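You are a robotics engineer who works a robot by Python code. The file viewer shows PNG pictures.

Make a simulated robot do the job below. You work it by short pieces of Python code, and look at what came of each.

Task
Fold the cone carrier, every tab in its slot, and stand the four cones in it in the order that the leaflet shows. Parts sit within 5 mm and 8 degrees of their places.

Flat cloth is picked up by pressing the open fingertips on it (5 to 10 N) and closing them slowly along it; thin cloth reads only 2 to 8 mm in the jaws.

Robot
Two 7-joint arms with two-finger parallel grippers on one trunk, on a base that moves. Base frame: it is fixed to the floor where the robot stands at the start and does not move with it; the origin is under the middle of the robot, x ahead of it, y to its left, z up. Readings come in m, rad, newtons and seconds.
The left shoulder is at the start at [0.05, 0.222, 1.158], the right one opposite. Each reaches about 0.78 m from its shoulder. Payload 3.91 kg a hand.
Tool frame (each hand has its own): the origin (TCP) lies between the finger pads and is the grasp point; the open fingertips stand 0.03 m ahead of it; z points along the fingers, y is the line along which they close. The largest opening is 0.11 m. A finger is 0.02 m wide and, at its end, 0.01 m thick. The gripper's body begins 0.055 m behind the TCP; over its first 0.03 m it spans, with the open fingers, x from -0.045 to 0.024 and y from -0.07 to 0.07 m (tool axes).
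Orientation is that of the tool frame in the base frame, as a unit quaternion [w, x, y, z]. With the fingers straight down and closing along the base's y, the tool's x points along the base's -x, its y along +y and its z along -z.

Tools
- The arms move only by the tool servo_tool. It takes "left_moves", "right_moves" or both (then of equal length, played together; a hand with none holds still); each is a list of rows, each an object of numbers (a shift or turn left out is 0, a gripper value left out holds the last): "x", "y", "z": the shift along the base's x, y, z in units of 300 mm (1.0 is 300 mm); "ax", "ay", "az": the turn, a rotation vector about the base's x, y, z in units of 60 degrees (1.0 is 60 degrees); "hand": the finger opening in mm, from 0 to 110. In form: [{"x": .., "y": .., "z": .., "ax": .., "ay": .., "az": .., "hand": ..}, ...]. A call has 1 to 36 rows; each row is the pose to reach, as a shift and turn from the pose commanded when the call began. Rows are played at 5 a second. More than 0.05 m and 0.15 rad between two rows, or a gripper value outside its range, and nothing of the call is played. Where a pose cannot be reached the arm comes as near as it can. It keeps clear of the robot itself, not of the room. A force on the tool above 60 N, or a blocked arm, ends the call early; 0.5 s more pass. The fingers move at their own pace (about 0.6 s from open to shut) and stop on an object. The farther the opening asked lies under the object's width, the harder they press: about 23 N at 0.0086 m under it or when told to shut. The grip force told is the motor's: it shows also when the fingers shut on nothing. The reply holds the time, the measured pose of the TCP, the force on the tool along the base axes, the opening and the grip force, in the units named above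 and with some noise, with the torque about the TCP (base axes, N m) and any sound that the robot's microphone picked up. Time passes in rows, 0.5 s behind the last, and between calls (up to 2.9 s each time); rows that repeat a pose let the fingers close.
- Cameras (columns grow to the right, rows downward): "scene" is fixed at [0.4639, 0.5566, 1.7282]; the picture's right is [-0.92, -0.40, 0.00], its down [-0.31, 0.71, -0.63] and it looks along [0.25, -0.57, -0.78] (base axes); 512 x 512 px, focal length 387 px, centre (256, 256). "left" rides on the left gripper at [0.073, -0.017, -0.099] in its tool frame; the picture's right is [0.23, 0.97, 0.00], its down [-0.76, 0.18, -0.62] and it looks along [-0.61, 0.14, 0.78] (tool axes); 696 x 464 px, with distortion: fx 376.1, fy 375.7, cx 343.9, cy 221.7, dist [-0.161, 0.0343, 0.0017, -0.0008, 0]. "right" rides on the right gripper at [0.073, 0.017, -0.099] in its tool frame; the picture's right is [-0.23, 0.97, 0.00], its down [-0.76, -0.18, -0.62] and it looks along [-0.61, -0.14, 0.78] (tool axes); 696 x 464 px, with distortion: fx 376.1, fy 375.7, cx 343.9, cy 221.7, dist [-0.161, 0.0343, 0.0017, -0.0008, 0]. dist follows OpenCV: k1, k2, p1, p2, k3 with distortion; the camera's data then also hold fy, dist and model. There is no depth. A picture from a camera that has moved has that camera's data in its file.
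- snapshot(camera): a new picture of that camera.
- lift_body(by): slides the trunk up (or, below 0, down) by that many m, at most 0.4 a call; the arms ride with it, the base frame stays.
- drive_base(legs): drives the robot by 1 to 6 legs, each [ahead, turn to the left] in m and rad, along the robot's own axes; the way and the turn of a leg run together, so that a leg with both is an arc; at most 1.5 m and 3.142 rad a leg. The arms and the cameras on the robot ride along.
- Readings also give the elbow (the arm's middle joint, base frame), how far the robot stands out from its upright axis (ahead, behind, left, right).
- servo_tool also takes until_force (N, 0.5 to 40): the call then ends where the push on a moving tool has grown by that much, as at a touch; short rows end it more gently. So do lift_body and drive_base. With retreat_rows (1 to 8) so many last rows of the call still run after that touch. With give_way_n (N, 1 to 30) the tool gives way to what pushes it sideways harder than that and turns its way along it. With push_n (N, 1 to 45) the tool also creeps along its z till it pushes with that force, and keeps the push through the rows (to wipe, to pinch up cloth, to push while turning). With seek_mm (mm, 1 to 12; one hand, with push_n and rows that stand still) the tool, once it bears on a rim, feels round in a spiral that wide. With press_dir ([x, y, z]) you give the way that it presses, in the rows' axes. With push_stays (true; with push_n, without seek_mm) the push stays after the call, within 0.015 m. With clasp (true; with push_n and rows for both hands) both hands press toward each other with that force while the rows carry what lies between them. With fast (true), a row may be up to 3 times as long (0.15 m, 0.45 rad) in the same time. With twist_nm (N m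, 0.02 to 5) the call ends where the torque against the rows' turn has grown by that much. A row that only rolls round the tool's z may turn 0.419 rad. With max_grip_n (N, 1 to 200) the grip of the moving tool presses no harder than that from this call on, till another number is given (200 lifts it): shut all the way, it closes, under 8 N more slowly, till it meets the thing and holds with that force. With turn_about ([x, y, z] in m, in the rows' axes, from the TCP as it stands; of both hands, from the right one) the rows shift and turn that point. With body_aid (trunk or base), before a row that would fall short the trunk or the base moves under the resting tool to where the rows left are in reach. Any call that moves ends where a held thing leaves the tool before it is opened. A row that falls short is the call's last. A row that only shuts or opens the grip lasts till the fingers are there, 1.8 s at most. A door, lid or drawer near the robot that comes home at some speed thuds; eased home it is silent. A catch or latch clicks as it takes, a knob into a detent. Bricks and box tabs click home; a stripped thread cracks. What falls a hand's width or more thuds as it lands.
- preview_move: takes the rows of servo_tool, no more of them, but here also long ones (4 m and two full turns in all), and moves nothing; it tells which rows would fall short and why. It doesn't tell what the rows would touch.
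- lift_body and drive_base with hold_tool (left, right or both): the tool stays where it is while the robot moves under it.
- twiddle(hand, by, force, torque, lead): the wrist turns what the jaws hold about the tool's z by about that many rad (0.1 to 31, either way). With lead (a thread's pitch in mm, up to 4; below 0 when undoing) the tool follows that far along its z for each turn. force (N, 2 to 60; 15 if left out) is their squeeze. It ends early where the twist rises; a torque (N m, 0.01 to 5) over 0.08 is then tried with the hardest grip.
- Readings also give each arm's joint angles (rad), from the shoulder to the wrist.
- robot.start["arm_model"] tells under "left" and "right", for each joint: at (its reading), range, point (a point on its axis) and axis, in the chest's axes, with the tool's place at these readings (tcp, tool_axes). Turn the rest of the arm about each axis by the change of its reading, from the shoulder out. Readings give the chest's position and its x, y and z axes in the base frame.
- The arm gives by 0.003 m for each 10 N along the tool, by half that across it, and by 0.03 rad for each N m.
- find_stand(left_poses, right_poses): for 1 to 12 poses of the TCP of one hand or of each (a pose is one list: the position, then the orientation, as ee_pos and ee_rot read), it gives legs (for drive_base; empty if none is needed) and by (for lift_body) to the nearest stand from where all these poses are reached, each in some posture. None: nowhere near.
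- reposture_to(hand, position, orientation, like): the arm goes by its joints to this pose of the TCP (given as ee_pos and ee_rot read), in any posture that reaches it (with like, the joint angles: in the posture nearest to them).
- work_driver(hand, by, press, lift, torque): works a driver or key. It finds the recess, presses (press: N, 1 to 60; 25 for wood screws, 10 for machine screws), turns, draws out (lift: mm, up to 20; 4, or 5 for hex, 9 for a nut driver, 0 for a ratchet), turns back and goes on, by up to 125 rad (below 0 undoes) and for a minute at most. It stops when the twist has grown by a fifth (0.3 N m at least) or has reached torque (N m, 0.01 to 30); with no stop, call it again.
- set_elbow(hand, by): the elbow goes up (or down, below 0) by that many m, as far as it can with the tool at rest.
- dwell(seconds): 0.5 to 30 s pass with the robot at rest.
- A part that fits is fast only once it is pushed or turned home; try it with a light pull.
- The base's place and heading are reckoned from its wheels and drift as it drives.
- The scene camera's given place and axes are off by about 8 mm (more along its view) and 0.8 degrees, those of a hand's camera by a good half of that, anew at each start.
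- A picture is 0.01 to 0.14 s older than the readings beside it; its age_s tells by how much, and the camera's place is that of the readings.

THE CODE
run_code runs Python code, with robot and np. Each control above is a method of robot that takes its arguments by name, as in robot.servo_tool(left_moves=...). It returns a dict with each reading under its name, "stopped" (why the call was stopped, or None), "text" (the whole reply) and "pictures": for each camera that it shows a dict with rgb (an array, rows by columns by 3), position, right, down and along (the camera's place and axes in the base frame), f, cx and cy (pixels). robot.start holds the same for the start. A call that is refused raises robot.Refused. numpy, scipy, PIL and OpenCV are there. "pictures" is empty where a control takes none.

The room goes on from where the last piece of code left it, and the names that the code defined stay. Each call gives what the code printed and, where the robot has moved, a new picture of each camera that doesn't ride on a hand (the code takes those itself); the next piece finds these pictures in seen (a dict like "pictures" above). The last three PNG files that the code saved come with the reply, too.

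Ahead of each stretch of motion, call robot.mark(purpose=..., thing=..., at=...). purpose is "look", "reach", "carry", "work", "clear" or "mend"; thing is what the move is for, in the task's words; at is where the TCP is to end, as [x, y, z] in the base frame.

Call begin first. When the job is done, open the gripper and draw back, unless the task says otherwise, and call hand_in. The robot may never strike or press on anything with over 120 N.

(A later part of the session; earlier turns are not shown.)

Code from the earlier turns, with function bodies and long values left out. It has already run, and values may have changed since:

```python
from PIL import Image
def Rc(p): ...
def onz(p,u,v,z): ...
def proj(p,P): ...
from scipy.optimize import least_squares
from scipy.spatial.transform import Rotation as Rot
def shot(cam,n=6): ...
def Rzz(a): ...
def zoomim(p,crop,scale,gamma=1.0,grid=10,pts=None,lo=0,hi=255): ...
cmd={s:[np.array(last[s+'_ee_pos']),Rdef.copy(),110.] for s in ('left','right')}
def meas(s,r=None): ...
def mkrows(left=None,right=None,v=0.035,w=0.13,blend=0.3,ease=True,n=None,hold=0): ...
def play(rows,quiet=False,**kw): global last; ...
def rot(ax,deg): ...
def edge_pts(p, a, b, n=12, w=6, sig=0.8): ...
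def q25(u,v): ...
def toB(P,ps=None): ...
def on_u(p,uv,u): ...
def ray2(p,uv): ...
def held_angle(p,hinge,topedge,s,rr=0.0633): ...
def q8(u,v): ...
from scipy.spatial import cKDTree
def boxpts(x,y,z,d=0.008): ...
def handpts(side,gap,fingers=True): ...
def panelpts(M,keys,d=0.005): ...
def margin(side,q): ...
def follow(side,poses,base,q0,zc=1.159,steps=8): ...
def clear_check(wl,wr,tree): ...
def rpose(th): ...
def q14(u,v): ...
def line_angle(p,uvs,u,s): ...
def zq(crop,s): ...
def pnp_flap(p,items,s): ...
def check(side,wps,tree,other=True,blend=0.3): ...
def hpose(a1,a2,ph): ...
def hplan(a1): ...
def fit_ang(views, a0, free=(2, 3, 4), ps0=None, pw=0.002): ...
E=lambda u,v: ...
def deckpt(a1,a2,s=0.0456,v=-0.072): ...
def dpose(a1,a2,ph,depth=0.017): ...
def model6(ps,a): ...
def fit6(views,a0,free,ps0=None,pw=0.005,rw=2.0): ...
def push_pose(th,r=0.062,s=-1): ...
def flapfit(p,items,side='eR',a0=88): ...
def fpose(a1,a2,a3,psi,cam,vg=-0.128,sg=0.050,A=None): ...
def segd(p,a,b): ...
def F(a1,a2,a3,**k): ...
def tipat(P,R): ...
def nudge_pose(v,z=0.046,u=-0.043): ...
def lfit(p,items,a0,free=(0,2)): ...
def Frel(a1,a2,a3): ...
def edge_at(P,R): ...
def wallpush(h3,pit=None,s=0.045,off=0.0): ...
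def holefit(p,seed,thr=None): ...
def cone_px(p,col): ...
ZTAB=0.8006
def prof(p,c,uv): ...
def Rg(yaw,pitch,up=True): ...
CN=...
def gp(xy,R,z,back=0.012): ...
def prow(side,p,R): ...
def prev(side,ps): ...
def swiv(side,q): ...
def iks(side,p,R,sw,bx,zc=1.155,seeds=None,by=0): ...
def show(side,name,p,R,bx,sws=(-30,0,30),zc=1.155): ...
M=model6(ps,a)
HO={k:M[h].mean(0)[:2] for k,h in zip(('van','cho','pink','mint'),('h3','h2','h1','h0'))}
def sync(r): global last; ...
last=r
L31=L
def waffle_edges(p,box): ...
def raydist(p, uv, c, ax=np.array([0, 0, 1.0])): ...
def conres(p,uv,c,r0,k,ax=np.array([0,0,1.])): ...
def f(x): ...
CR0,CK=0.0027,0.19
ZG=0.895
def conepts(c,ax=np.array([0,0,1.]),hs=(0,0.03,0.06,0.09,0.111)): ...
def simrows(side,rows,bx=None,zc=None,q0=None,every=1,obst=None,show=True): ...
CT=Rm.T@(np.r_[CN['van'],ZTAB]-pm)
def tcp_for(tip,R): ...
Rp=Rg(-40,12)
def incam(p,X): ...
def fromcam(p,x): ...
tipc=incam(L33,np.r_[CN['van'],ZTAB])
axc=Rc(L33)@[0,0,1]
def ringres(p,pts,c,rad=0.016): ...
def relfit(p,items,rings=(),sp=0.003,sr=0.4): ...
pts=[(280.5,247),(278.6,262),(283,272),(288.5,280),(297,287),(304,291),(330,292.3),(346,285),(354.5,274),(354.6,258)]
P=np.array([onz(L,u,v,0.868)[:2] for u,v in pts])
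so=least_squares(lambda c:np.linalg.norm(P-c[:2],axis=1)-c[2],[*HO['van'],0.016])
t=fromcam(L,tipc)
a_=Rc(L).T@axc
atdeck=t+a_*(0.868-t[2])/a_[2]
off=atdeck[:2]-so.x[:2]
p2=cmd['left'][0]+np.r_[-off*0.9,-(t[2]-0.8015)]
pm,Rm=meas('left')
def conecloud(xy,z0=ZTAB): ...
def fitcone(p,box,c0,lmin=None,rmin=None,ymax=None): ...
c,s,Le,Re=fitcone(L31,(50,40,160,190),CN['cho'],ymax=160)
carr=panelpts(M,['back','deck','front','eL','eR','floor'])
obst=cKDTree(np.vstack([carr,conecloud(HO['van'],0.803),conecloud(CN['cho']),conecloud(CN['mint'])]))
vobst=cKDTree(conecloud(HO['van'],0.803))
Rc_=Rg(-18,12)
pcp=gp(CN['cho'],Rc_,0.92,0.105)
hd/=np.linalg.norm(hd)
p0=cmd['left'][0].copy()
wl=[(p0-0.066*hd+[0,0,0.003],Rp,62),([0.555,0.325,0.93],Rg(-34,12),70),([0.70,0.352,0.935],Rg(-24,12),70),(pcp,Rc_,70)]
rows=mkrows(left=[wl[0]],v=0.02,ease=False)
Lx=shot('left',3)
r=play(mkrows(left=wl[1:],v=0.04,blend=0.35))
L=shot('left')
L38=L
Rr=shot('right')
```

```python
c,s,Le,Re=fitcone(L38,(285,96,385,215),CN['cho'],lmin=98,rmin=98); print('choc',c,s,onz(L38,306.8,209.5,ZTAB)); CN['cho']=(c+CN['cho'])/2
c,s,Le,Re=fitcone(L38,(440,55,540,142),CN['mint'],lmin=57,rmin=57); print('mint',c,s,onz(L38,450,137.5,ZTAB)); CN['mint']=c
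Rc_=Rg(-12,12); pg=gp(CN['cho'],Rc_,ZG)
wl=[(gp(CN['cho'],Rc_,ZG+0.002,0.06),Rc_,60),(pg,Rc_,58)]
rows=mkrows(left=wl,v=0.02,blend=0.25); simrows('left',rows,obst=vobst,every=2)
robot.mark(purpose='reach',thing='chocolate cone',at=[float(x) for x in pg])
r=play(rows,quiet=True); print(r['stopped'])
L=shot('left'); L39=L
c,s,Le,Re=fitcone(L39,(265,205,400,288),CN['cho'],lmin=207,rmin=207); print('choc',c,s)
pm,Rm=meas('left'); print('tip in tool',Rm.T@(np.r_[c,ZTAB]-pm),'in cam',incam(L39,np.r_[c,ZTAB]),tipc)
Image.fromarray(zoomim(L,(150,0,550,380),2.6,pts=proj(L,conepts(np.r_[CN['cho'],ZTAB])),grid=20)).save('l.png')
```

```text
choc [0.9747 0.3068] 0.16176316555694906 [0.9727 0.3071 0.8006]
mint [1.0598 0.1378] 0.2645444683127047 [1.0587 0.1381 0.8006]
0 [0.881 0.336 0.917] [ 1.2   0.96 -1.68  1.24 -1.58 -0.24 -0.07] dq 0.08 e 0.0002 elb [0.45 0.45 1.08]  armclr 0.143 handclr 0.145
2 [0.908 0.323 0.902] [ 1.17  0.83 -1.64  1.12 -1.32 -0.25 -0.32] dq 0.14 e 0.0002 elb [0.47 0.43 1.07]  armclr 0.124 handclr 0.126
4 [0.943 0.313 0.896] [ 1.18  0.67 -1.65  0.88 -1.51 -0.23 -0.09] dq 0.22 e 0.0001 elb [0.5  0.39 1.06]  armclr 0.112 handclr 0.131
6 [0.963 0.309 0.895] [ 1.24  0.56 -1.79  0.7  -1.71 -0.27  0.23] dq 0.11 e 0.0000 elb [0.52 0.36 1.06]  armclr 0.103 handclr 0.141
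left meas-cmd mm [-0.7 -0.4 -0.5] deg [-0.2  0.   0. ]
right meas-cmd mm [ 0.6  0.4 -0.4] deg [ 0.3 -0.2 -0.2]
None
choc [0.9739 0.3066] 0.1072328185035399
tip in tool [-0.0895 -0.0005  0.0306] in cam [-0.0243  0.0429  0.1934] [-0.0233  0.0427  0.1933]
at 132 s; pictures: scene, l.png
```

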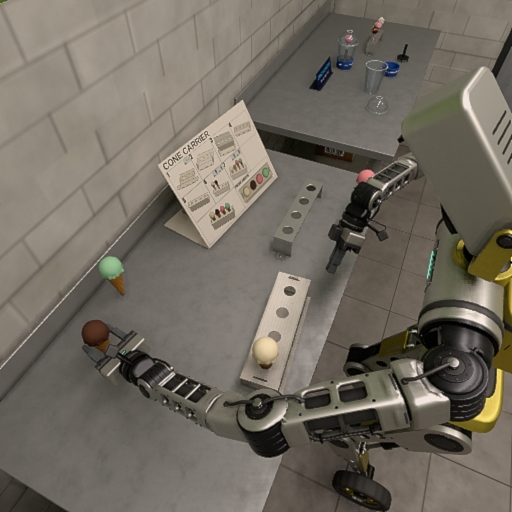

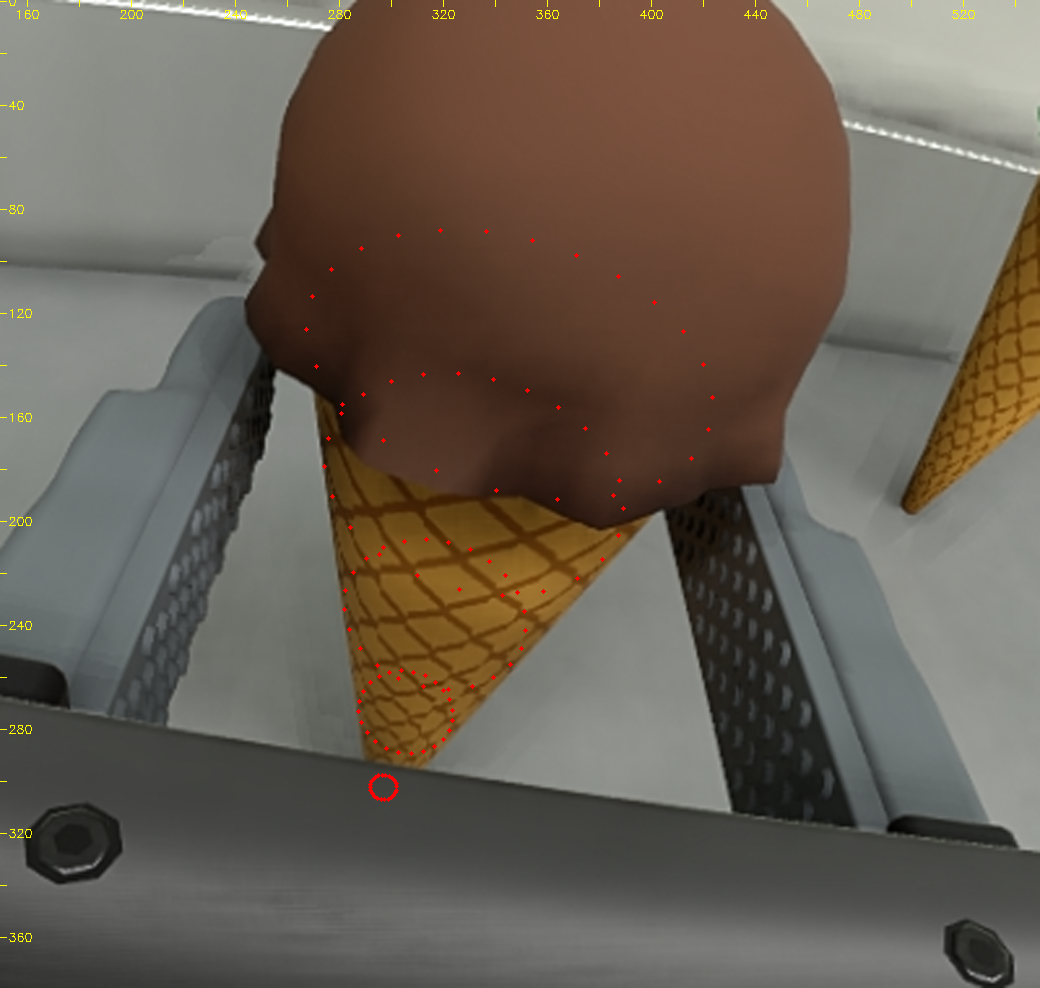

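```python
CN['cho']=c
r=play({'left_moves':[{'hand':0}]},quiet=True,max_grip_n=5); print(r['stopped'],r['left_finger_gap'],r['left_gripper_force'])
L=shot('left'); L40=L
c,s,Le,Re=fitcone(L40,(265,205,400,288),CN['cho'],lmin=207,rmin=215); print('choc',c,s)
pm,Rm=meas('left'); CT=Rm.T@(np.r_[c,ZTAB]-pm); CA=Rm.T@[0,0,1]; tipc=incam(L40,np.r_[c,ZTAB]); axc=Rc(L40)@[0,0,1]; print(CT,CA)
DB=0.118; Rp=Rg(11,12)
ph=tcp_for([HO['cho'][0]+DB,HO['cho'][1],0.93],Rp)
p0=cmd['left'][0].copy()
wl=[(p0+[-0.012,-0.003,0.04],Rc_),([0.85,0.22,1.015],Rg(0,12)),(ph,Rp)]
rows=mkrows(left=wl,v=0.035,blend=0.4); q=simrows('left',rows,obst=vobst)
# after the drive: descent
sv=[x.copy() if hasattr(x,'copy') else x for x in cmd['left']]
cmd['left'][0]=ph-[DB,0,0]; cmd['left'][1]=Rp
rows2=mkrows(left=[(tcp_for([*HO['cho'],0.803],Rp),Rp)],v=0.012); simrows('left',rows2,bx=0.228-DB,q0=q,obst=vobst)
cmd['left']=sv
prev('left',[(w[0],w[1]) for w in wl]+[(ph-[0,0,0.127],Rp),(ph-[0.07,0.012,0.127],Rp)]);
```

```text
left meas-cmd mm [-0.7 -0.1 -0.5] deg [-0.2  0.2  0.2]
right meas-cmd mm [ 0.6  0.4 -0.3] deg [ 0.3 -0.2 -0.2]
None 0.0439 3.9
choc [0.9737 0.3067] 1.7977404274196025
[-0.0894 -0.0002  0.0308] [ 0.9776  0.0034 -0.2103]
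0 [0.96  0.308 0.906] [ 1.22  0.61 -1.69  0.79 -1.64 -0.22  0.08] dq 0.16 e 0.0001 elb [0.52 0.38 1.06]  armclr 0.110 handclr 0.137
1 [0.951 0.304 0.928] [ 1.22  0.69 -1.61  0.95 -1.2  -0.17 -0.42] dq 0.50 e 0.0001 elb [0.51 0.4  1.07]  armclr 0.118 handclr 0.128
2 [0.932 0.289 0.949] [ 1.42  0.76 -1.91  1.19 -0.65 -0.35 -0.77] dq 0.56 e 0.0000 elb [0.5  0.41 1.11]  armclr 0.114 handclr 0.100
3 [0.91  0.271 0.967] [ 1.54  0.78 -2.04  1.38 -0.4  -0.51 -0.94] dq 0.25 e 0.0000 elb [0.5  0.42 1.14]  armclr 0.097 handclr 0.070
4 [0.889 0.253 0.984] [ 1.62  0.8  -2.09  1.55 -0.24 -0.66 -1.05] dq 0.16 e 0.0000 elb [0.5  0.42 1.16]  armclr 0.077 handclr 0.050
5 [0.866 0.234 0.999] [ 1.68  0.8  -2.11  1.69 -0.13 -0.81 -1.12] dq 0.15 e 0.0000 elb [0.5  0.42 1.17]  armclr 0.061 handclr 0.044
6 [0.842 0.215 1.009] [ 1.71  0.79 -2.11  1.81 -0.06 -0.97 -1.16] dq 0.16 e 0.0000 elb [0.5  0.42 1.17]  armclr 0.049 handclr 0.048
7 [0.817 0.195 1.016] [ 1.72  0.77 -2.1   1.92 -0.01 -1.14 -1.18] dq 0.16 e 0.0002 elb [0.5  0.42 1.18]  armclr 0.043 handclr 0.050
8 [0.791 0.176 1.019] [ 1.72  0.73 -2.09  2.02  0.03 -1.3  -1.18] dq 0.16 e 0.0002 elb [0.51 0.41 1.18]  armclr 0.044 handclr 0.047
9 [0.764 0.156 1.02 ] [ 1.7   0.67 -2.07  2.1   0.06 -1.46 -1.17] dq 0.17 e 0.0002 elb [0.52 0.39 1.18]  armclr 0.055 handclr 0.042
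10 [0.738 0.137 1.022] [ 1.68  0.59 -2.04  2.16  0.1  -1.63 -1.16] dq 0.17 e 0.0002 elb [0.53 0.37 1.17]  armclr 0.072 handclr 0.046
11 [0.718 0.122 1.023] [ 1.66  0.53 -2.02  2.19  0.13 -1.75 -1.14] dq 0.12 e 0.0001 elb [0.54 0.36 1.17]  armclr 0.084 handclr 0.039
12 [0.709 0.115 1.024] [ 1.65  0.5  -2.    2.21  0.14 -1.81 -1.14] dq 0.06 e 0.0000 elb [0.55 0.35 1.17]  armclr 0.089 handclr 0.040
0 [0.591 0.115 1.02 ] [ 1.64  0.49 -2.01  2.2   0.13 -1.81 -1.13] dq 0.01 e 0.0000 elb [0.43 0.35 1.17]  armclr 0.156 handclr 0.053
1 [0.591 0.115 1.011] [ 1.62  0.49 -2.02  2.19  0.11 -1.81 -1.12] dq 0.02 e 0.0000 elb [0.43 0.35 1.16]  armclr 0.151 handclr 0.045
2 [0.591 0.115 1.   ] [ 1.6   0.48 -2.04  2.17  0.09 -1.81 -1.1 ] dq 0.03 e 0.0000 elb [0.43 0.34 1.15]  armclr 0.145 handclr 0.036
3 [0.591 0.115 0.989] [ 1.58  0.47 -2.06  2.15  0.07 -1.81 -1.08] dq 0.02 e 0.0000 elb [0.43 0.34 1.15]  armclr 0.139 handclr 0.028
4 [0.591 0.115 0.977] [ 1.56  0.46 -2.08  2.13  0.04 -1.8  -1.07] dq 0.02 e 0.0000 elb [0.43 0.34 1.14]  armclr 0.133 handclr 0.020
5 [0.591 0.115 0.966] [ 1.53  0.45 -2.1   2.11  0.02 -1.8  -1.05] dq 0.02 e 0.0000 elb [0.43 0.34 1.13]  armclr 0.128 handclr 0.014
6 [0.591 0.115 0.955] [ 1.51  0.44 -2.11  2.09 -0.   -1.8  -1.03] dq 0.02 e 0.0000 elb [0.44 0.33 1.13]  armclr 0.123 handclr 0.011
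7 [0.591 0.115 0.943] [ 1.49  0.43 -2.13  2.07 -0.02 -1.79 -1.02] dq 0.02 e 0.0000 elb [0.44 0.33 1.12]  armclr 0.118 handclr 0.009
8 [0.591 0.115 0.932] [ 1.46  0.42 -2.14  2.04 -0.04 -1.79 -1.  ] dq 0.02 e 0.0000 elb [0.44 0.33 1.11]  armclr 0.114 handclr 0.007
9 [0.591 0.115 0.921] [ 1.44  0.41 -2.16  2.02 -0.06 -1.78 -0.99] dq 0.03 e 0.0000 elb [0.44 0.33 1.11]  armclr 0.110 handclr 0.006
10 [0.591 0.115 0.909] [ 1.42  0.4  -2.17  1.99 -0.08 -1.78 -0.97] dq 0.03 e 0.0000 elb [0.44 0.32 1.1 ]  armclr 0.107 handclr 0.005
11 [0.591 0.115 0.901] [ 1.4   0.4  -2.18  1.97 -0.09 -1.77 -0.96] dq 0.02 e 0.0000 elb [0.43 0.32 1.09]  armclr 0.104 handclr 0.007
12 [0.591 0.115 0.897] [ 1.39  0.39 -2.19  1.96 -0.09 -1.77 -0.95] dq 0.01 e 0.0000 elb [0.43 0.32 1.09]  armclr 0.104 handclr 0.011
every row is in reach
at 133 s; pictures: scene
```

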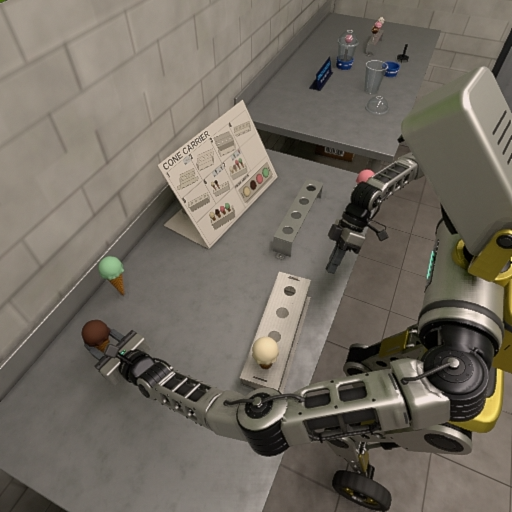

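```python
Rp=Rg(13,12); ph=tcp_for([HO['cho'][0]+DB,HO['cho'][1],0.93],Rp)
wl=[(p0+[-0.025,-0.012,0.04],Rg(-6,12)),([0.85,0.22,1.018],Rg(3,12)),(ph,Rp)]
rows=mkrows(left=wl,v=0.032,blend=0.4); q=simrows('left',rows,obst=vobst,every=1)
robot.mark(purpose='carry',thing='chocolate cone',at=[float(x) for x in tcp_for([*HO['cho'],0.803],Rp)])
r=play(rows)
```

```text
0 [0.958 0.307 0.904] [ 1.18  0.62 -1.59  0.82 -1.49 -0.19 -0.14] dq 0.38 e 0.0001 elb [0.51 0.38 1.06]  armclr 0.105 handclr 0.131
1 [0.946 0.301 0.922] [ 1.27  0.69 -1.73  1.01 -0.81 -0.29 -0.71] dq 0.68 e 0.0000 elb [0.51 0.4  1.08]  armclr 0.108 handclr 0.110
2 [0.929 0.288 0.942] [ 1.4   0.74 -1.9   1.22 -0.48 -0.45 -0.93] dq 0.33 e 0.0000 elb [0.51 0.41 1.11]  armclr 0.101 handclr 0.084
3 [0.911 0.273 0.961] [ 1.48  0.77 -1.96  1.38 -0.31 -0.58 -1.05] dq 0.17 e 0.0000 elb [0.5  0.42 1.13]  armclr 0.087 handclr 0.061
4 [0.893 0.257 0.978] [ 1.55  0.79 -1.99  1.52 -0.2  -0.71 -1.13] dq 0.14 e 0.0000 elb [0.5  0.42 1.14]  armclr 0.073 handclr 0.045
5 [0.874 0.241 0.994] [ 1.59  0.8  -2.01  1.65 -0.11 -0.84 -1.19] dq 0.13 e 0.0000 elb [0.5  0.42 1.15]  armclr 0.061 handclr 0.044
6 [0.853 0.224 1.007] [ 1.62  0.8  -2.    1.76 -0.05 -0.97 -1.23] dq 0.14 e 0.0002 elb [0.5  0.42 1.16]  armclr 0.052 handclr 0.048
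7 [0.83  0.206 1.015] [ 1.64  0.78 -2.    1.87 -0.01 -1.11 -1.25] dq 0.14 e 0.0001 elb [0.5  0.42 1.16]  armclr 0.047 handclr 0.052
8 [0.807 0.188 1.019] [ 1.64  0.76 -1.99  1.96  0.02 -1.26 -1.26] dq 0.14 e 0.0001 elb [0.51 0.41 1.16]  armclr 0.046 handclr 0.051
9 [0.783 0.17  1.021] [ 1.63  0.71 -1.97  2.03  0.04 -1.4  -1.25] dq 0.15 e 0.0001 elb [0.52 0.4  1.16]  armclr 0.050 handclr 0.047
10 [0.759 0.152 1.022] [ 1.61  0.66 -1.96  2.1   0.06 -1.55 -1.24] dq 0.15 e 0.0001 elb [0.53 0.39 1.16]  armclr 0.061 handclr 0.044
11 [0.735 0.134 1.023] [ 1.6   0.59 -1.94  2.15  0.08 -1.7  -1.22] dq 0.15 e 0.0001 elb [0.54 0.37 1.15]  armclr 0.074 handclr 0.044
12 [0.717 0.121 1.024] [ 1.58  0.53 -1.93  2.18  0.1  -1.81 -1.21] dq 0.11 e 0.0001 elb [0.54 0.36 1.15]  armclr 0.083 handclr 0.040
13 [0.709 0.115 1.024] [ 1.57  0.5  -1.92  2.19  0.11 -1.86 -1.2 ] dq 0.05 e 0.0000 elb [0.55 0.35 1.15]  armclr 0.086 handclr 0.041
stopped: None
t: 136.8
left_ee_pos: [0.7094, 0.1148, 1.0235]
left_ee_rot: [-0.071, 0.772, 0.089, 0.626]
left_contact_force: [-0.4, -0.3, -2.0]
left_moment: [-0.01, 0.02, -0.01]
left_finger_gap: 0.044
left_gripper_force: 3.7
left_joint angles: [1.56, 0.499, -1.909, 2.18, 0.103, -1.859, -1.21]
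right_ee_pos: [0.5307, -0.1246, 0.9249]
right_ee_rot: [0.134, -0.214, 0.93, 0.268]
right_contact_force: [0.3, -0.3, -0.2]
right_moment: [-0.02, 0.01, 0.0]
right_finger_gap: 0.0039
right_gripper_force: 0.0
right_joint angles: [0.721, 1.159, -0.991, 2.442, -1.834, 1.063, -2.443]
left joints allow a turn about the tool's z of: [2.443, -5.585]
chest position: [0.2287, -0.0005, 1.1542]
left meas-cmd mm [ 0.3  0.1 -0.4] deg [-0.1 -0.1  0.1]
right meas-cmd mm [ 0.7  0.4 -0.1] deg [ 0.3 -0.2 -0.2]
at 137 s; pictures: scene
```

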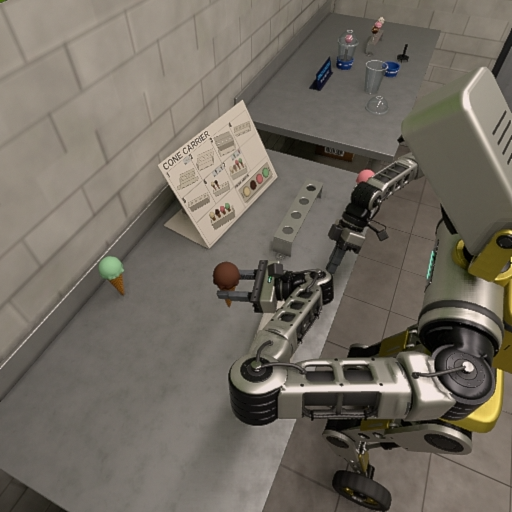

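```python
def afterdrive(r,before):
    global last; last=r
    x0,y0,h0=before['robot x, y, heading']; x1,y1,h1=r['robot x, y, heading']; Rz_=Rzz(np.degrees(h1-h0))
    for s in ('left','right'):
        cmd[s][0]=Rz_@(cmd[s][0]-[x0,y0,0])+[x1,y1,0]; cmd[s][1]=Rz_@cmd[s][1]
        p,R=meas(s); print(s,'meas-cmd',np.round(1000*(p-cmd[s][0]),1),np.round(np.degrees(Rot.from_matrix(R@cmd[s][1].T).as_rotvec()),1))
bef=last
r=robot.drive_base(legs=[[-DB,0.0]]); afterdrive(r,bef); print(r['stopped'],r['robot x, y, heading'],r['left_finger_gap'],r['chest position'],r.get('heard'))
L=shot('left'); L41=L; Rr=shot('right'); R41=Rr
cp=conepts(fromcam(L,tipc),Rc(L).T@axc)
allp=np.vstack([M['h0'],M['h1'],M['h2'],M['h3'],M['deck'],M['floor']])
Image.fromarray(zoomim(L,(0,0,696,464),1.8,pts=proj(L,np.vstack([cp,allp])),grid=50)).save('l.png')
Image.fromarray(zoomim(Rr,(200,60,696,400),2.6,pts=proj(Rr,np.vstack([cp,allp])),grid=20)).save('r.png')
```

```text
left meas-cmd [ 0.1 -0.3  1.5] [-0.2 -0.3 -0.2]
right meas-cmd [0.1 1.7 0.8] [ 0.4 -0.3 -0.5]
None [0.107, -0.0019, 0.002] 0.044 [0.105, -0.001, 1.1559] None
at 138 s; pictures: scene, l.png, r.png
```

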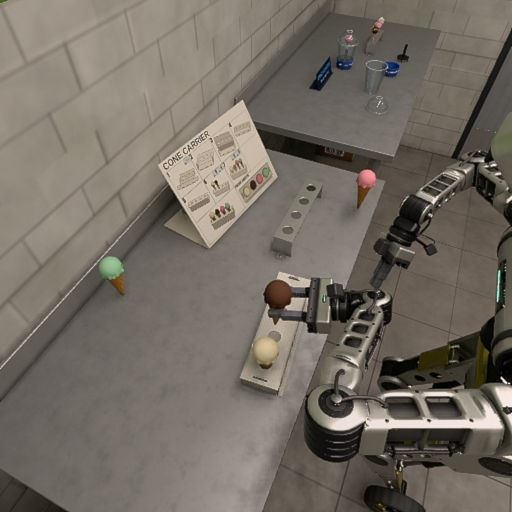

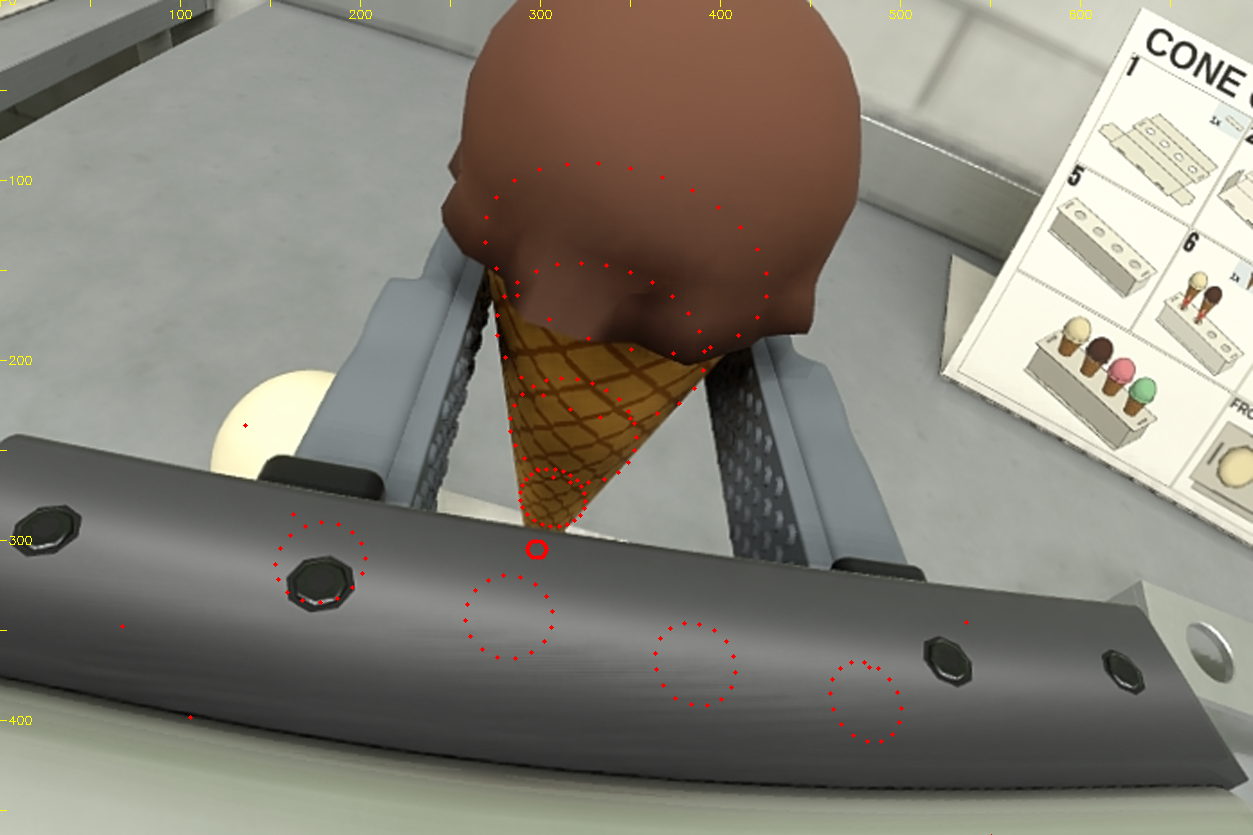

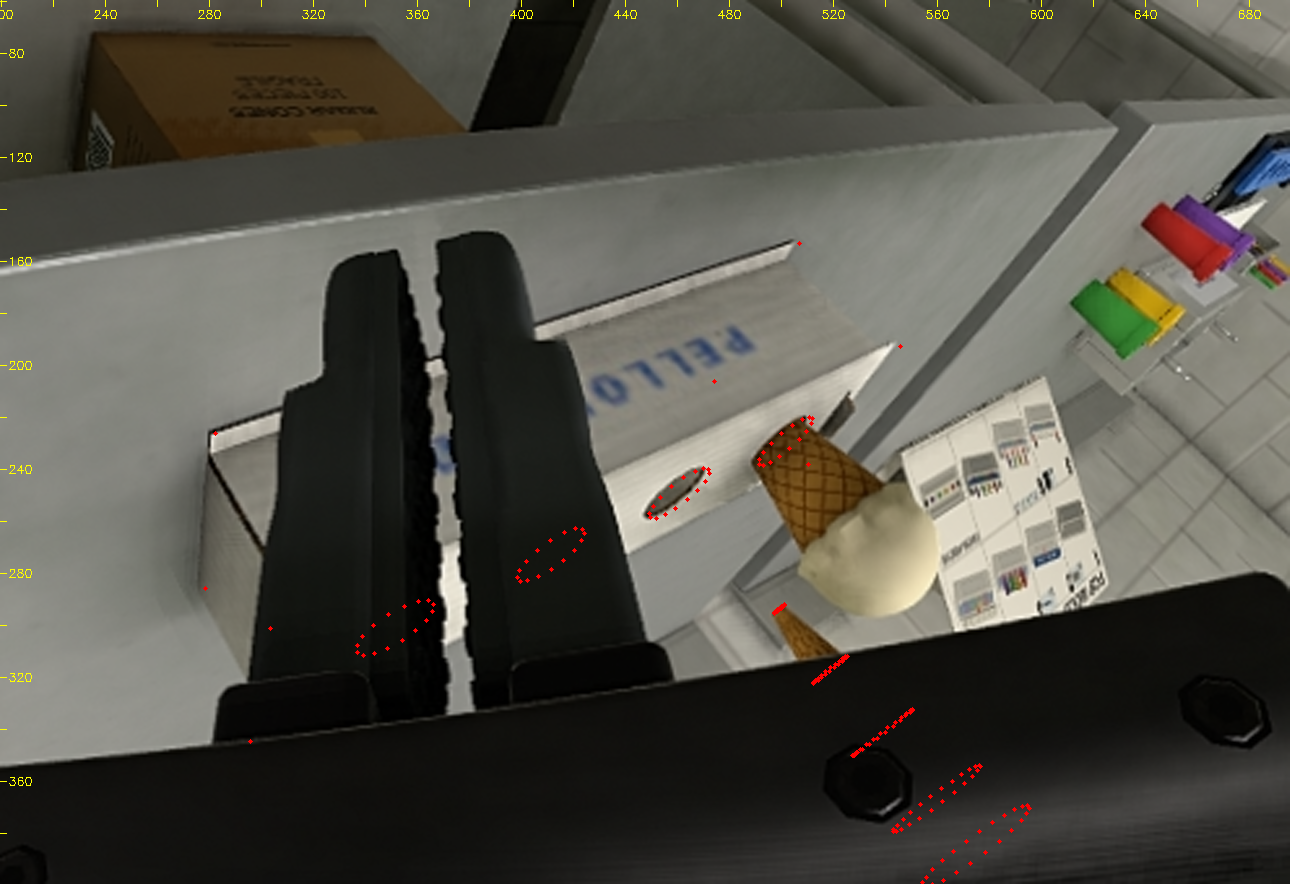

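```python
a=zoomim(R41,(420,135,570,275),6,pts=proj(R41,allp),grid=10); Image.fromarray(a).save('r.png')
a=zoomim(R41,(260,200,340,310),6,pts=proj(R41,allp),grid=10); Image.fromarray(a).save('r2.png')
Le_=np.array([M['deck'][0]+t*(M['deck'][3]-M['deck'][0]) for t in np.linspace(0,1,40)])
a=zoomim(L41,(100,190,400,320),4,pts=proj(L41,Le_),grid=10); Image.fromarray(a).save('l.png')
```

```text
at 138 s; pictures: r.png, r2.png, l.png
```

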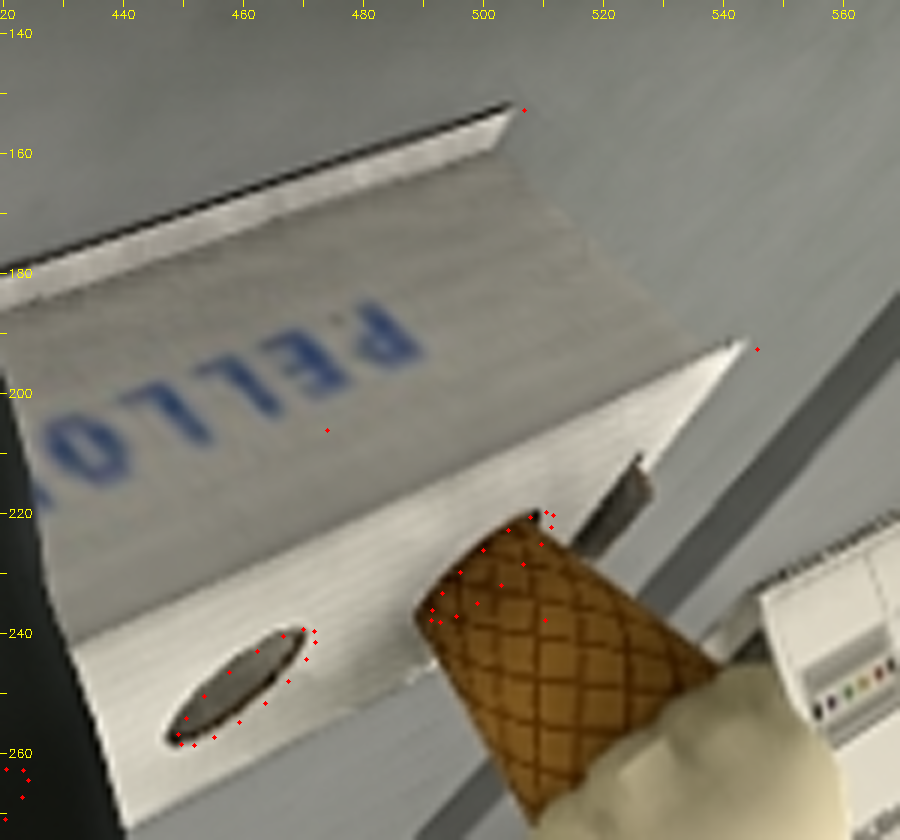

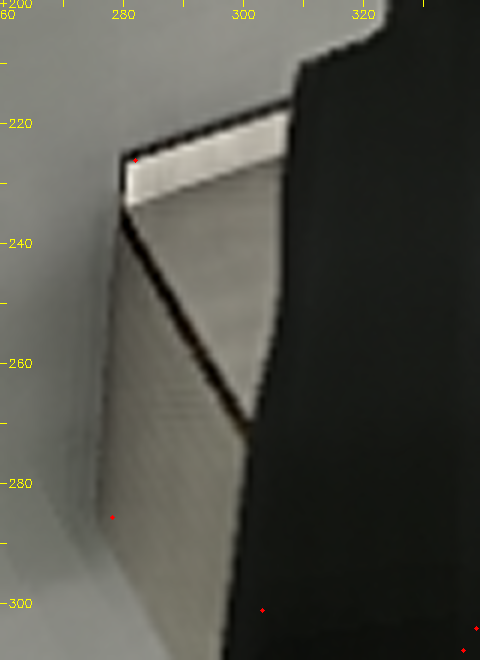

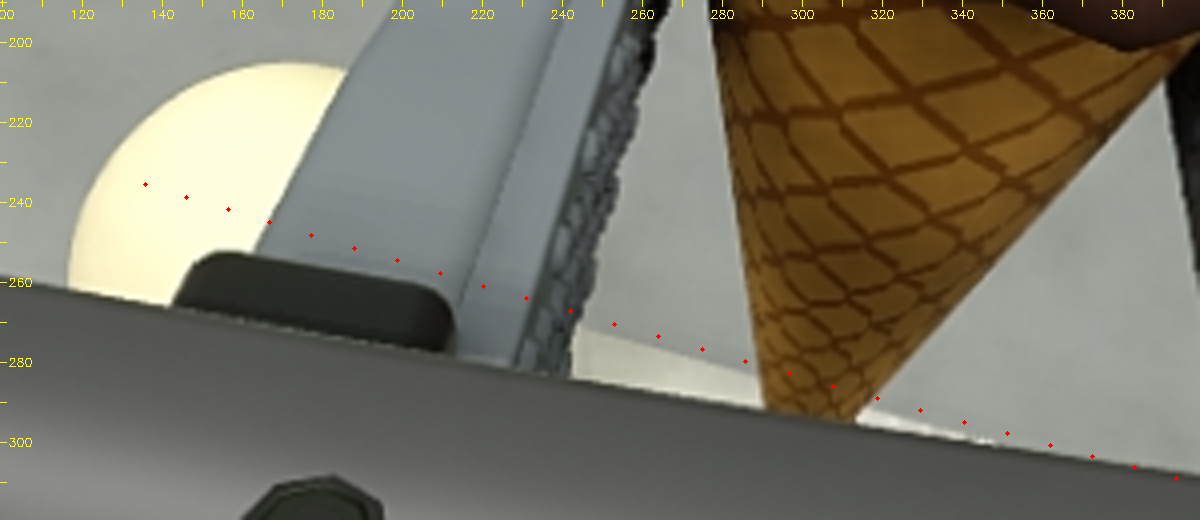

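```python
dsh=np.array([-0.001,-0.0018]); hc=HO['cho']+dsh
pm,Rm=meas('left'); t0=fromcam(L41,tipc); print(t0,pm+Rm@CT)
t0=(t0+pm+Rm@CT)/2
p1=cmd['left'][0]+np.r_[hc,0.826]-t0; Rp=cmd['left'][1].copy()
wl=[(np.r_[p1[:2],cmd['left'][0][2]-0.035],Rp),(p1,Rp)]
r=play(mkrows(left=wl,v=0.02,blend=0.2),quiet=True); print(r['stopped'],r['left_contact_force'],r.get('heard'))
L=shot('left'); L42=L; Rr=shot('right'); pm,Rm=meas('left')
Image.fromarray(zoomim(L,(100,60,460,320),3.5,pts=proj(L,M['h2']+[*dsh,0]),grid=20)).save('l.png')
Image.fromarray(zoomim(Rr,(420,170,600,340),5,pts=proj(Rr,M['h2']+[*dsh,0]),grid=20)).save('r.png')
```

```text
[0.5988 0.1146 0.931 ] [0.5996 0.1164 0.9316]
left meas-cmd mm [ 1.7 -1.  -1.1] deg [-0.2 -0.  -0.2]
right meas-cmd mm [ 0.1  1.7 -0.4] deg [ 0.4 -0.2 -0.5]
None [-0.2, 0.5, 0.2] None
at 140 s; pictures: scene, l.png, r.png
```

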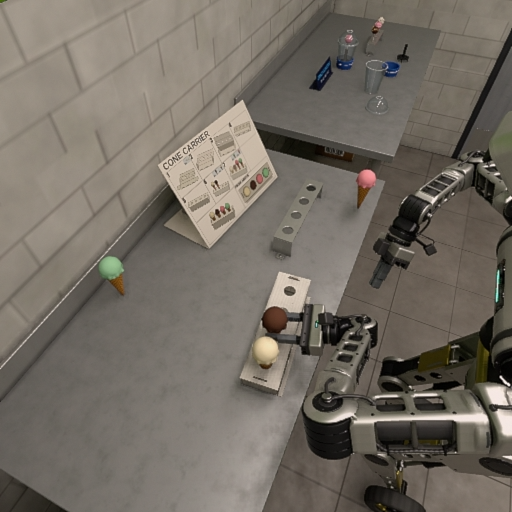

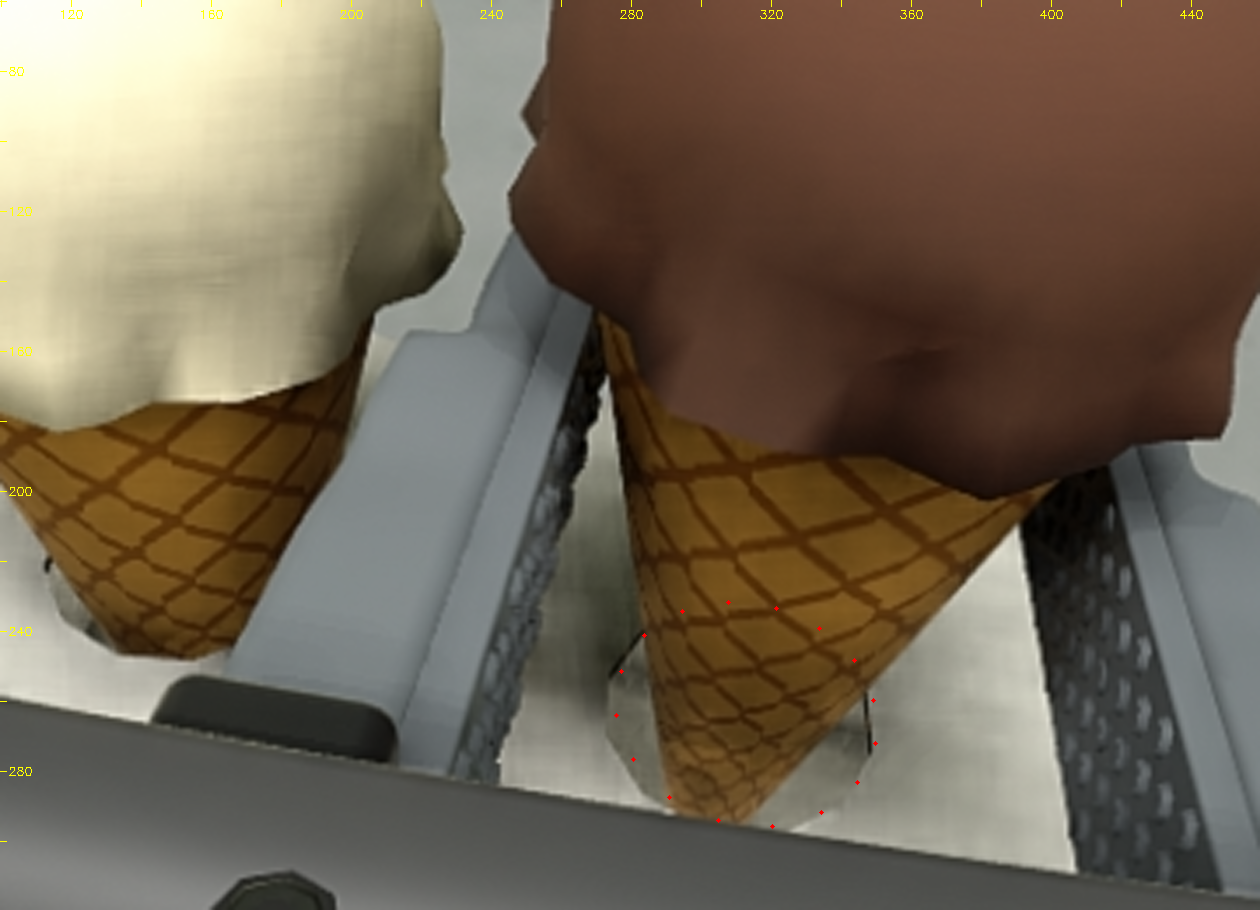

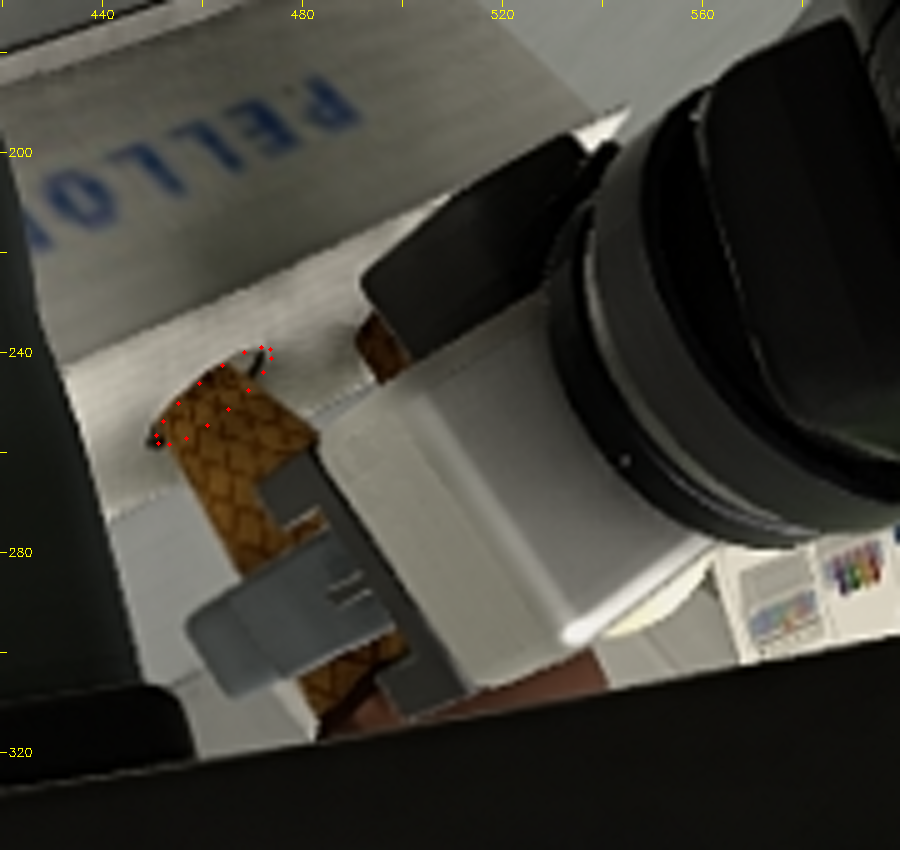

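```python
def holeoff(L,pts,tipc,axc,c0):
    P=np.array([onz(L,u,v,0.868)[:2] for u,v in pts]); so=least_squares(lambda c:np.r_[np.linalg.norm(P-c[:2],axis=1)-c[2],(c[2]-0.0165)*2],[*c0,0.016])
    t=fromcam(L,tipc); a_=Rc(L).T@axc; atdeck=t+a_*(0.868-t[2])/a_[2]; off=atdeck[:2]-so.x[:2]; print('hole',so.x,'tip',t,'off mm',off*1000); return off,t,so.x[:2]
off,t,hc2=holeoff(L42,[(283,240.5),(273.5,253),(273,267),(283,285),(326,297),(341,290.5),(348.8,275),(347.5,259)],tipc,axc,hc)
fr=onz(L42,232,126,0.917); print('frill in tool',Rm.T@(fr-pm))
assert np.linalg.norm(off)<0.004
d=np.r_[-off*0.7,0]
p2=cmd['left'][0]+d-[0,0,t[2]-0.8015]; print(p2-cmd['left'][0])
r=play(mkrows(left=[(cmd['left'][0]+d-[0,0,0.008],Rp),(p2,Rp)],v=0.005,ease=False,blend=0),until_force=2,quiet=True); print(r['stopped'],r['left_contact_force'],r['left_finger_gap'],r.get('heard'))
L=shot('left'); L43=L; pm,Rm=meas('left'); print('tip',pm+Rm@CT,fromcam(L,tipc))
Image.fromarray(zoomim(L,(100,60,460,320),3.5,pts=proj(L,M['h2']+[*dsh,0]),grid=20)).save('l.png')
```

```text
hole [0.5999 0.116  0.0164] tip [0.6027 0.1169 0.8232] off mm [2.8154 0.9014]
frill in tool [ 0.0051 -0.039   0.0257]
[-0.002  -0.0006 -0.0217]
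left meas-cmd mm [ 1.  -1.3  0.6] deg [-0.1  0.  -0.2]
right meas-cmd mm [ 0.1  1.7 -0.3] deg [ 0.4 -0.2 -0.5]
None [0.8, -1.2, -0.8] 0.044 None
tip [0.6002 0.115  0.8036] [0.6004 0.1155 0.8039]
at 141 s; pictures: scene, l.png
```

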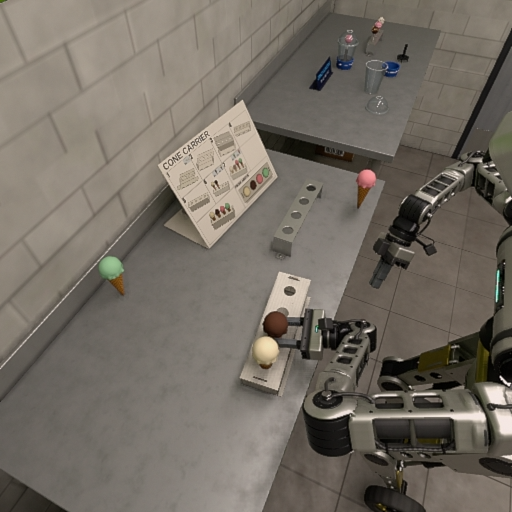

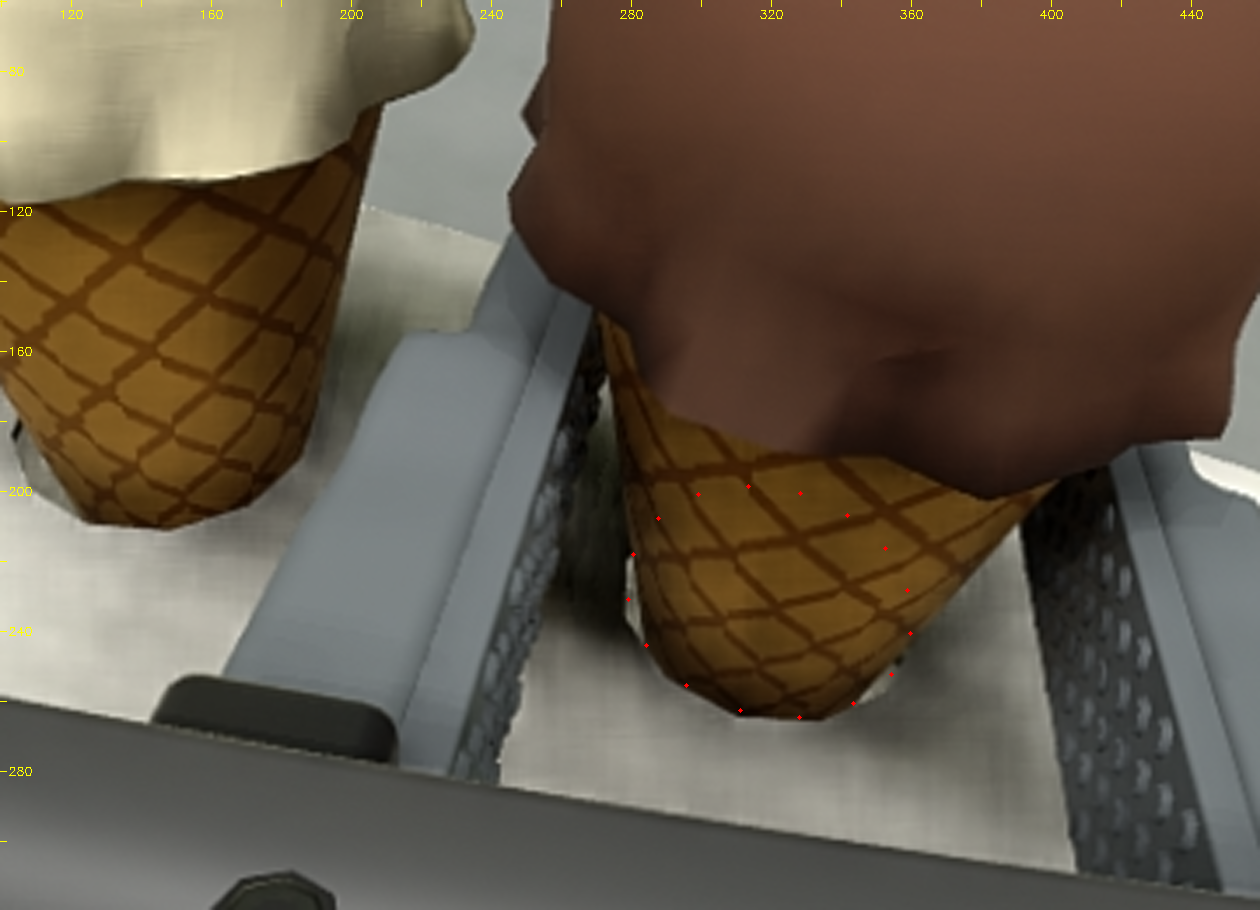

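```python
bx=last['chest position'][0]; zc=last['chest position'][2]
for k in HO: HO[k]=HO[k]+np.array([-0.0022,-0.0015])
for yw in (0,-15):
    show('right','pinkpre%d'%yw,gp(CN['pink'],Rg(yw,12),0.92,0.105),Rg(yw,12),bx,sws=(-15,10),zc=zc)
    show('right','pink%d'%yw,gp(CN['pink'],Rg(yw,12),0.895),Rg(yw,12),bx,sws=(-15,10),zc=zc)
show('right','pinkP',gp(HO['pink'],Rg(25,12),0.897),Rg(25,12),bx,sws=(-15,10),zc=zc)
cones2=np.vstack([conecloud(HO['van']+[0.001,-0.002],0.803),conecloud(HO['cho'],0.803)]); vobst=cKDTree(cones2)
p0=cmd['left'][0].copy(); hd=Rp[:,2].copy(); hd[2]=0; hd/=np.linalg.norm(hd); cmd['left'][2]=54.
Rs=Rg(-8,12)
wl=[(p0-0.07*hd+[0,0,0.003],Rp,54),([0.50,0.16,1.01],Rg(3,12),62),([0.56,0.20,1.055],Rg(-3,12),70),([0.68,0.20,1.055],Rs,70)]
rows=mkrows(left=wl,v=0.035,blend=0.25); simrows('left',rows,obst=vobst); prev('left',[(w[0],w[1]) for w in wl]);
```

```text
pinkpre0 sw -15 [ 2.2   2.55 -2.38  2.03 -1.02  0.3  -1.24] mar 0.01 elb [-0.03 -0.4   1.  ]
pinkpre0 sw -15 [ 2.2   2.55 -2.38  2.03  2.12 -0.3   1.9 ] mar 0.01 elb [-0.03 -0.4   1.  ]
pinkpre0 sw 10 [ 1.87  2.29 -2.4   2.03 -2.38 -0.23  0.31] mar 0.17 elb [-0.02 -0.46  1.09]
pinkpre0 sw 10 [ 1.87  2.29 -2.4   2.03  0.76  0.23 -2.83] mar 0.17 elb [-0.02 -0.46  1.09]
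pink0 sw -15 [-0.66  0.85  0.44  1.82  2.05 -0.1   2.02] mar 0.49 elb [ 0.05 -0.45  0.99]
pinkpre-15 sw -15 [-0.96  0.57  0.6   2.24  2.85  0.25  1.13] mar 0.01 elb [-0.03 -0.39  1.  ]
pinkpre-15 sw 10 [ 1.89  2.25 -2.55  2.24 -0.96 -0.51 -1.11] mar 0.02 elb [-0.01 -0.46  1.08]
pinkpre-15 sw 10 [ 1.89  2.25 -2.55  2.24  2.18  0.51  2.03] mar 0.01 elb [-0.01 -0.46  1.08]
pink-15 sw -15 [-0.65  0.86  0.32  1.95 -0.51 -0.35 -1.68] mar 0.50 elb [ 0.06 -0.45  0.99]
pink-15 sw -15 [-0.65  0.86  0.32  1.95  2.64  0.35  1.46] mar 0.23 elb [ 0.06 -0.45  0.99]
pink-15 sw 10 [-0.84  1.2   0.24  1.95  2.3   0.59  2.1 ] mar 0.31 elb [ 0.09 -0.5   1.07]
pinkP sw -15 [ 0.97  0.4  -1.66  1.81 -0.47 -1.04 -1.5 ] mar 0.70 elb [ 0.39 -0.32  0.99]
pinkP sw -15 [ 0.97  0.4  -1.66  1.81  2.67  1.04  1.64] mar 0.19 elb [ 0.39 -0.32  0.99]
pinkP sw 10 [ 1.32  0.3  -2.06  1.81 -0.37 -1.18 -1.15] mar 0.50 elb [ 0.44 -0.29  1.07]
pinkP sw 10 [ 1.32  0.3  -2.06  1.81  2.78  1.18  1.99] mar 0.09 elb [ 0.44 -0.29  1.07]
0 [0.577 0.111 0.897] [ 1.31  0.4  -2.1   1.97 -0.13 -1.84 -1.02] dq 0.04 e 0.0000 elb [0.43 0.32 1.07]  armclr 0.110 handclr 0.005
1 [0.554 0.106 0.898] [ 1.29  0.38 -2.11  2.02 -0.15 -1.92 -1.02] dq 0.08 e 0.0001 elb [0.43 0.32 1.07]  armclr 0.122 handclr 0.010
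2 [0.524 0.102 0.905] [ 1.1   0.45 -1.95  2.11 -0.35 -1.98 -1.22] dq 0.20 e 0.0000 elb [0.4  0.33 1.02]  armclr 0.143 handclr 0.022
3 [0.514 0.116 0.932] [ 1.14  0.53 -1.95  2.25 -0.36 -1.98 -1.27] dq 0.14 e 0.0001 elb [0.4  0.36 1.04]  armclr 0.158 handclr 0.026
4 [0.509 0.131 0.959] [ 1.2   0.63 -1.95  2.37 -0.34 -1.94 -1.3 ] dq 0.12 e 0.0002 elb [0.39 0.38 1.06]  armclr 0.176 handclr 0.033
5 [0.504 0.147 0.986] [ 1.28  0.73 -1.94  2.48 -0.32 -1.89 -1.34] dq 0.11 e 0.0006 elb [0.38 0.41 1.08]  armclr 0.195 handclr 0.047
6 [0.508 0.163 1.013] [ 1.54  0.73 -2.12  2.48 -0.2  -1.84 -1.19] dq 0.26 e 0.0198 elb [0.39 0.41 1.14]  armclr 0.192 handclr 0.060
7 [0.528 0.179 1.031] [ 1.84  0.78 -2.33  2.48 -0.1  -1.63 -1.06] dq 0.30 e 0.0185 elb [0.37 0.42 1.2 ]  armclr 0.184 handclr 0.066
8 [0.551 0.193 1.048] [ 2.05  0.89 -2.44  2.48 -0.07 -1.4  -1.06] dq 0.23 e 0.0072 elb [0.34 0.44 1.23]  armclr 0.184 handclr 0.075
9 [0.581 0.2   1.055] [ 2.11  0.93 -2.45  2.41 -0.05 -1.24 -1.09] dq 0.16 e 0.0001 elb [0.33 0.45 1.24]  armclr 0.172 handclr 0.080
10 [0.613 0.2   1.055] [ 2.1   0.9  -2.43  2.29 -0.05 -1.12 -1.08] dq 0.12 e 0.0001 elb [0.33 0.45 1.24]  armclr 0.149 handclr 0.071
11 [0.645 0.2   1.055] [ 2.08  0.86 -2.42  2.17 -0.05 -1.01 -1.06] dq 0.12 e 0.0001 elb [0.34 0.44 1.24]  armclr 0.128 handclr 0.061
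12 [0.669 0.2   1.055] [ 2.07  0.83 -2.4   2.07 -0.05 -0.93 -1.05] dq 0.10 e 0.0001 elb [0.35 0.43 1.24]  armclr 0.114 handclr 0.060
13 [0.68  0.2   1.055] [ 2.05  0.82 -2.39  2.03 -0.06 -0.89 -1.04] dq 0.05 e 0.0000 elb [0.35 0.43 1.24]  armclr 0.109 handclr 0.062
left hand would fall short: row 2, 3 (row 2: joint 4 at its end (1 is at the shoulder); short by 0.018 m and 0.017 rad; another posture of the arm reaches the last pose; with body_aid the robot looks for a place from which the rows are in reach)
at 141 s; pictures: scene
```

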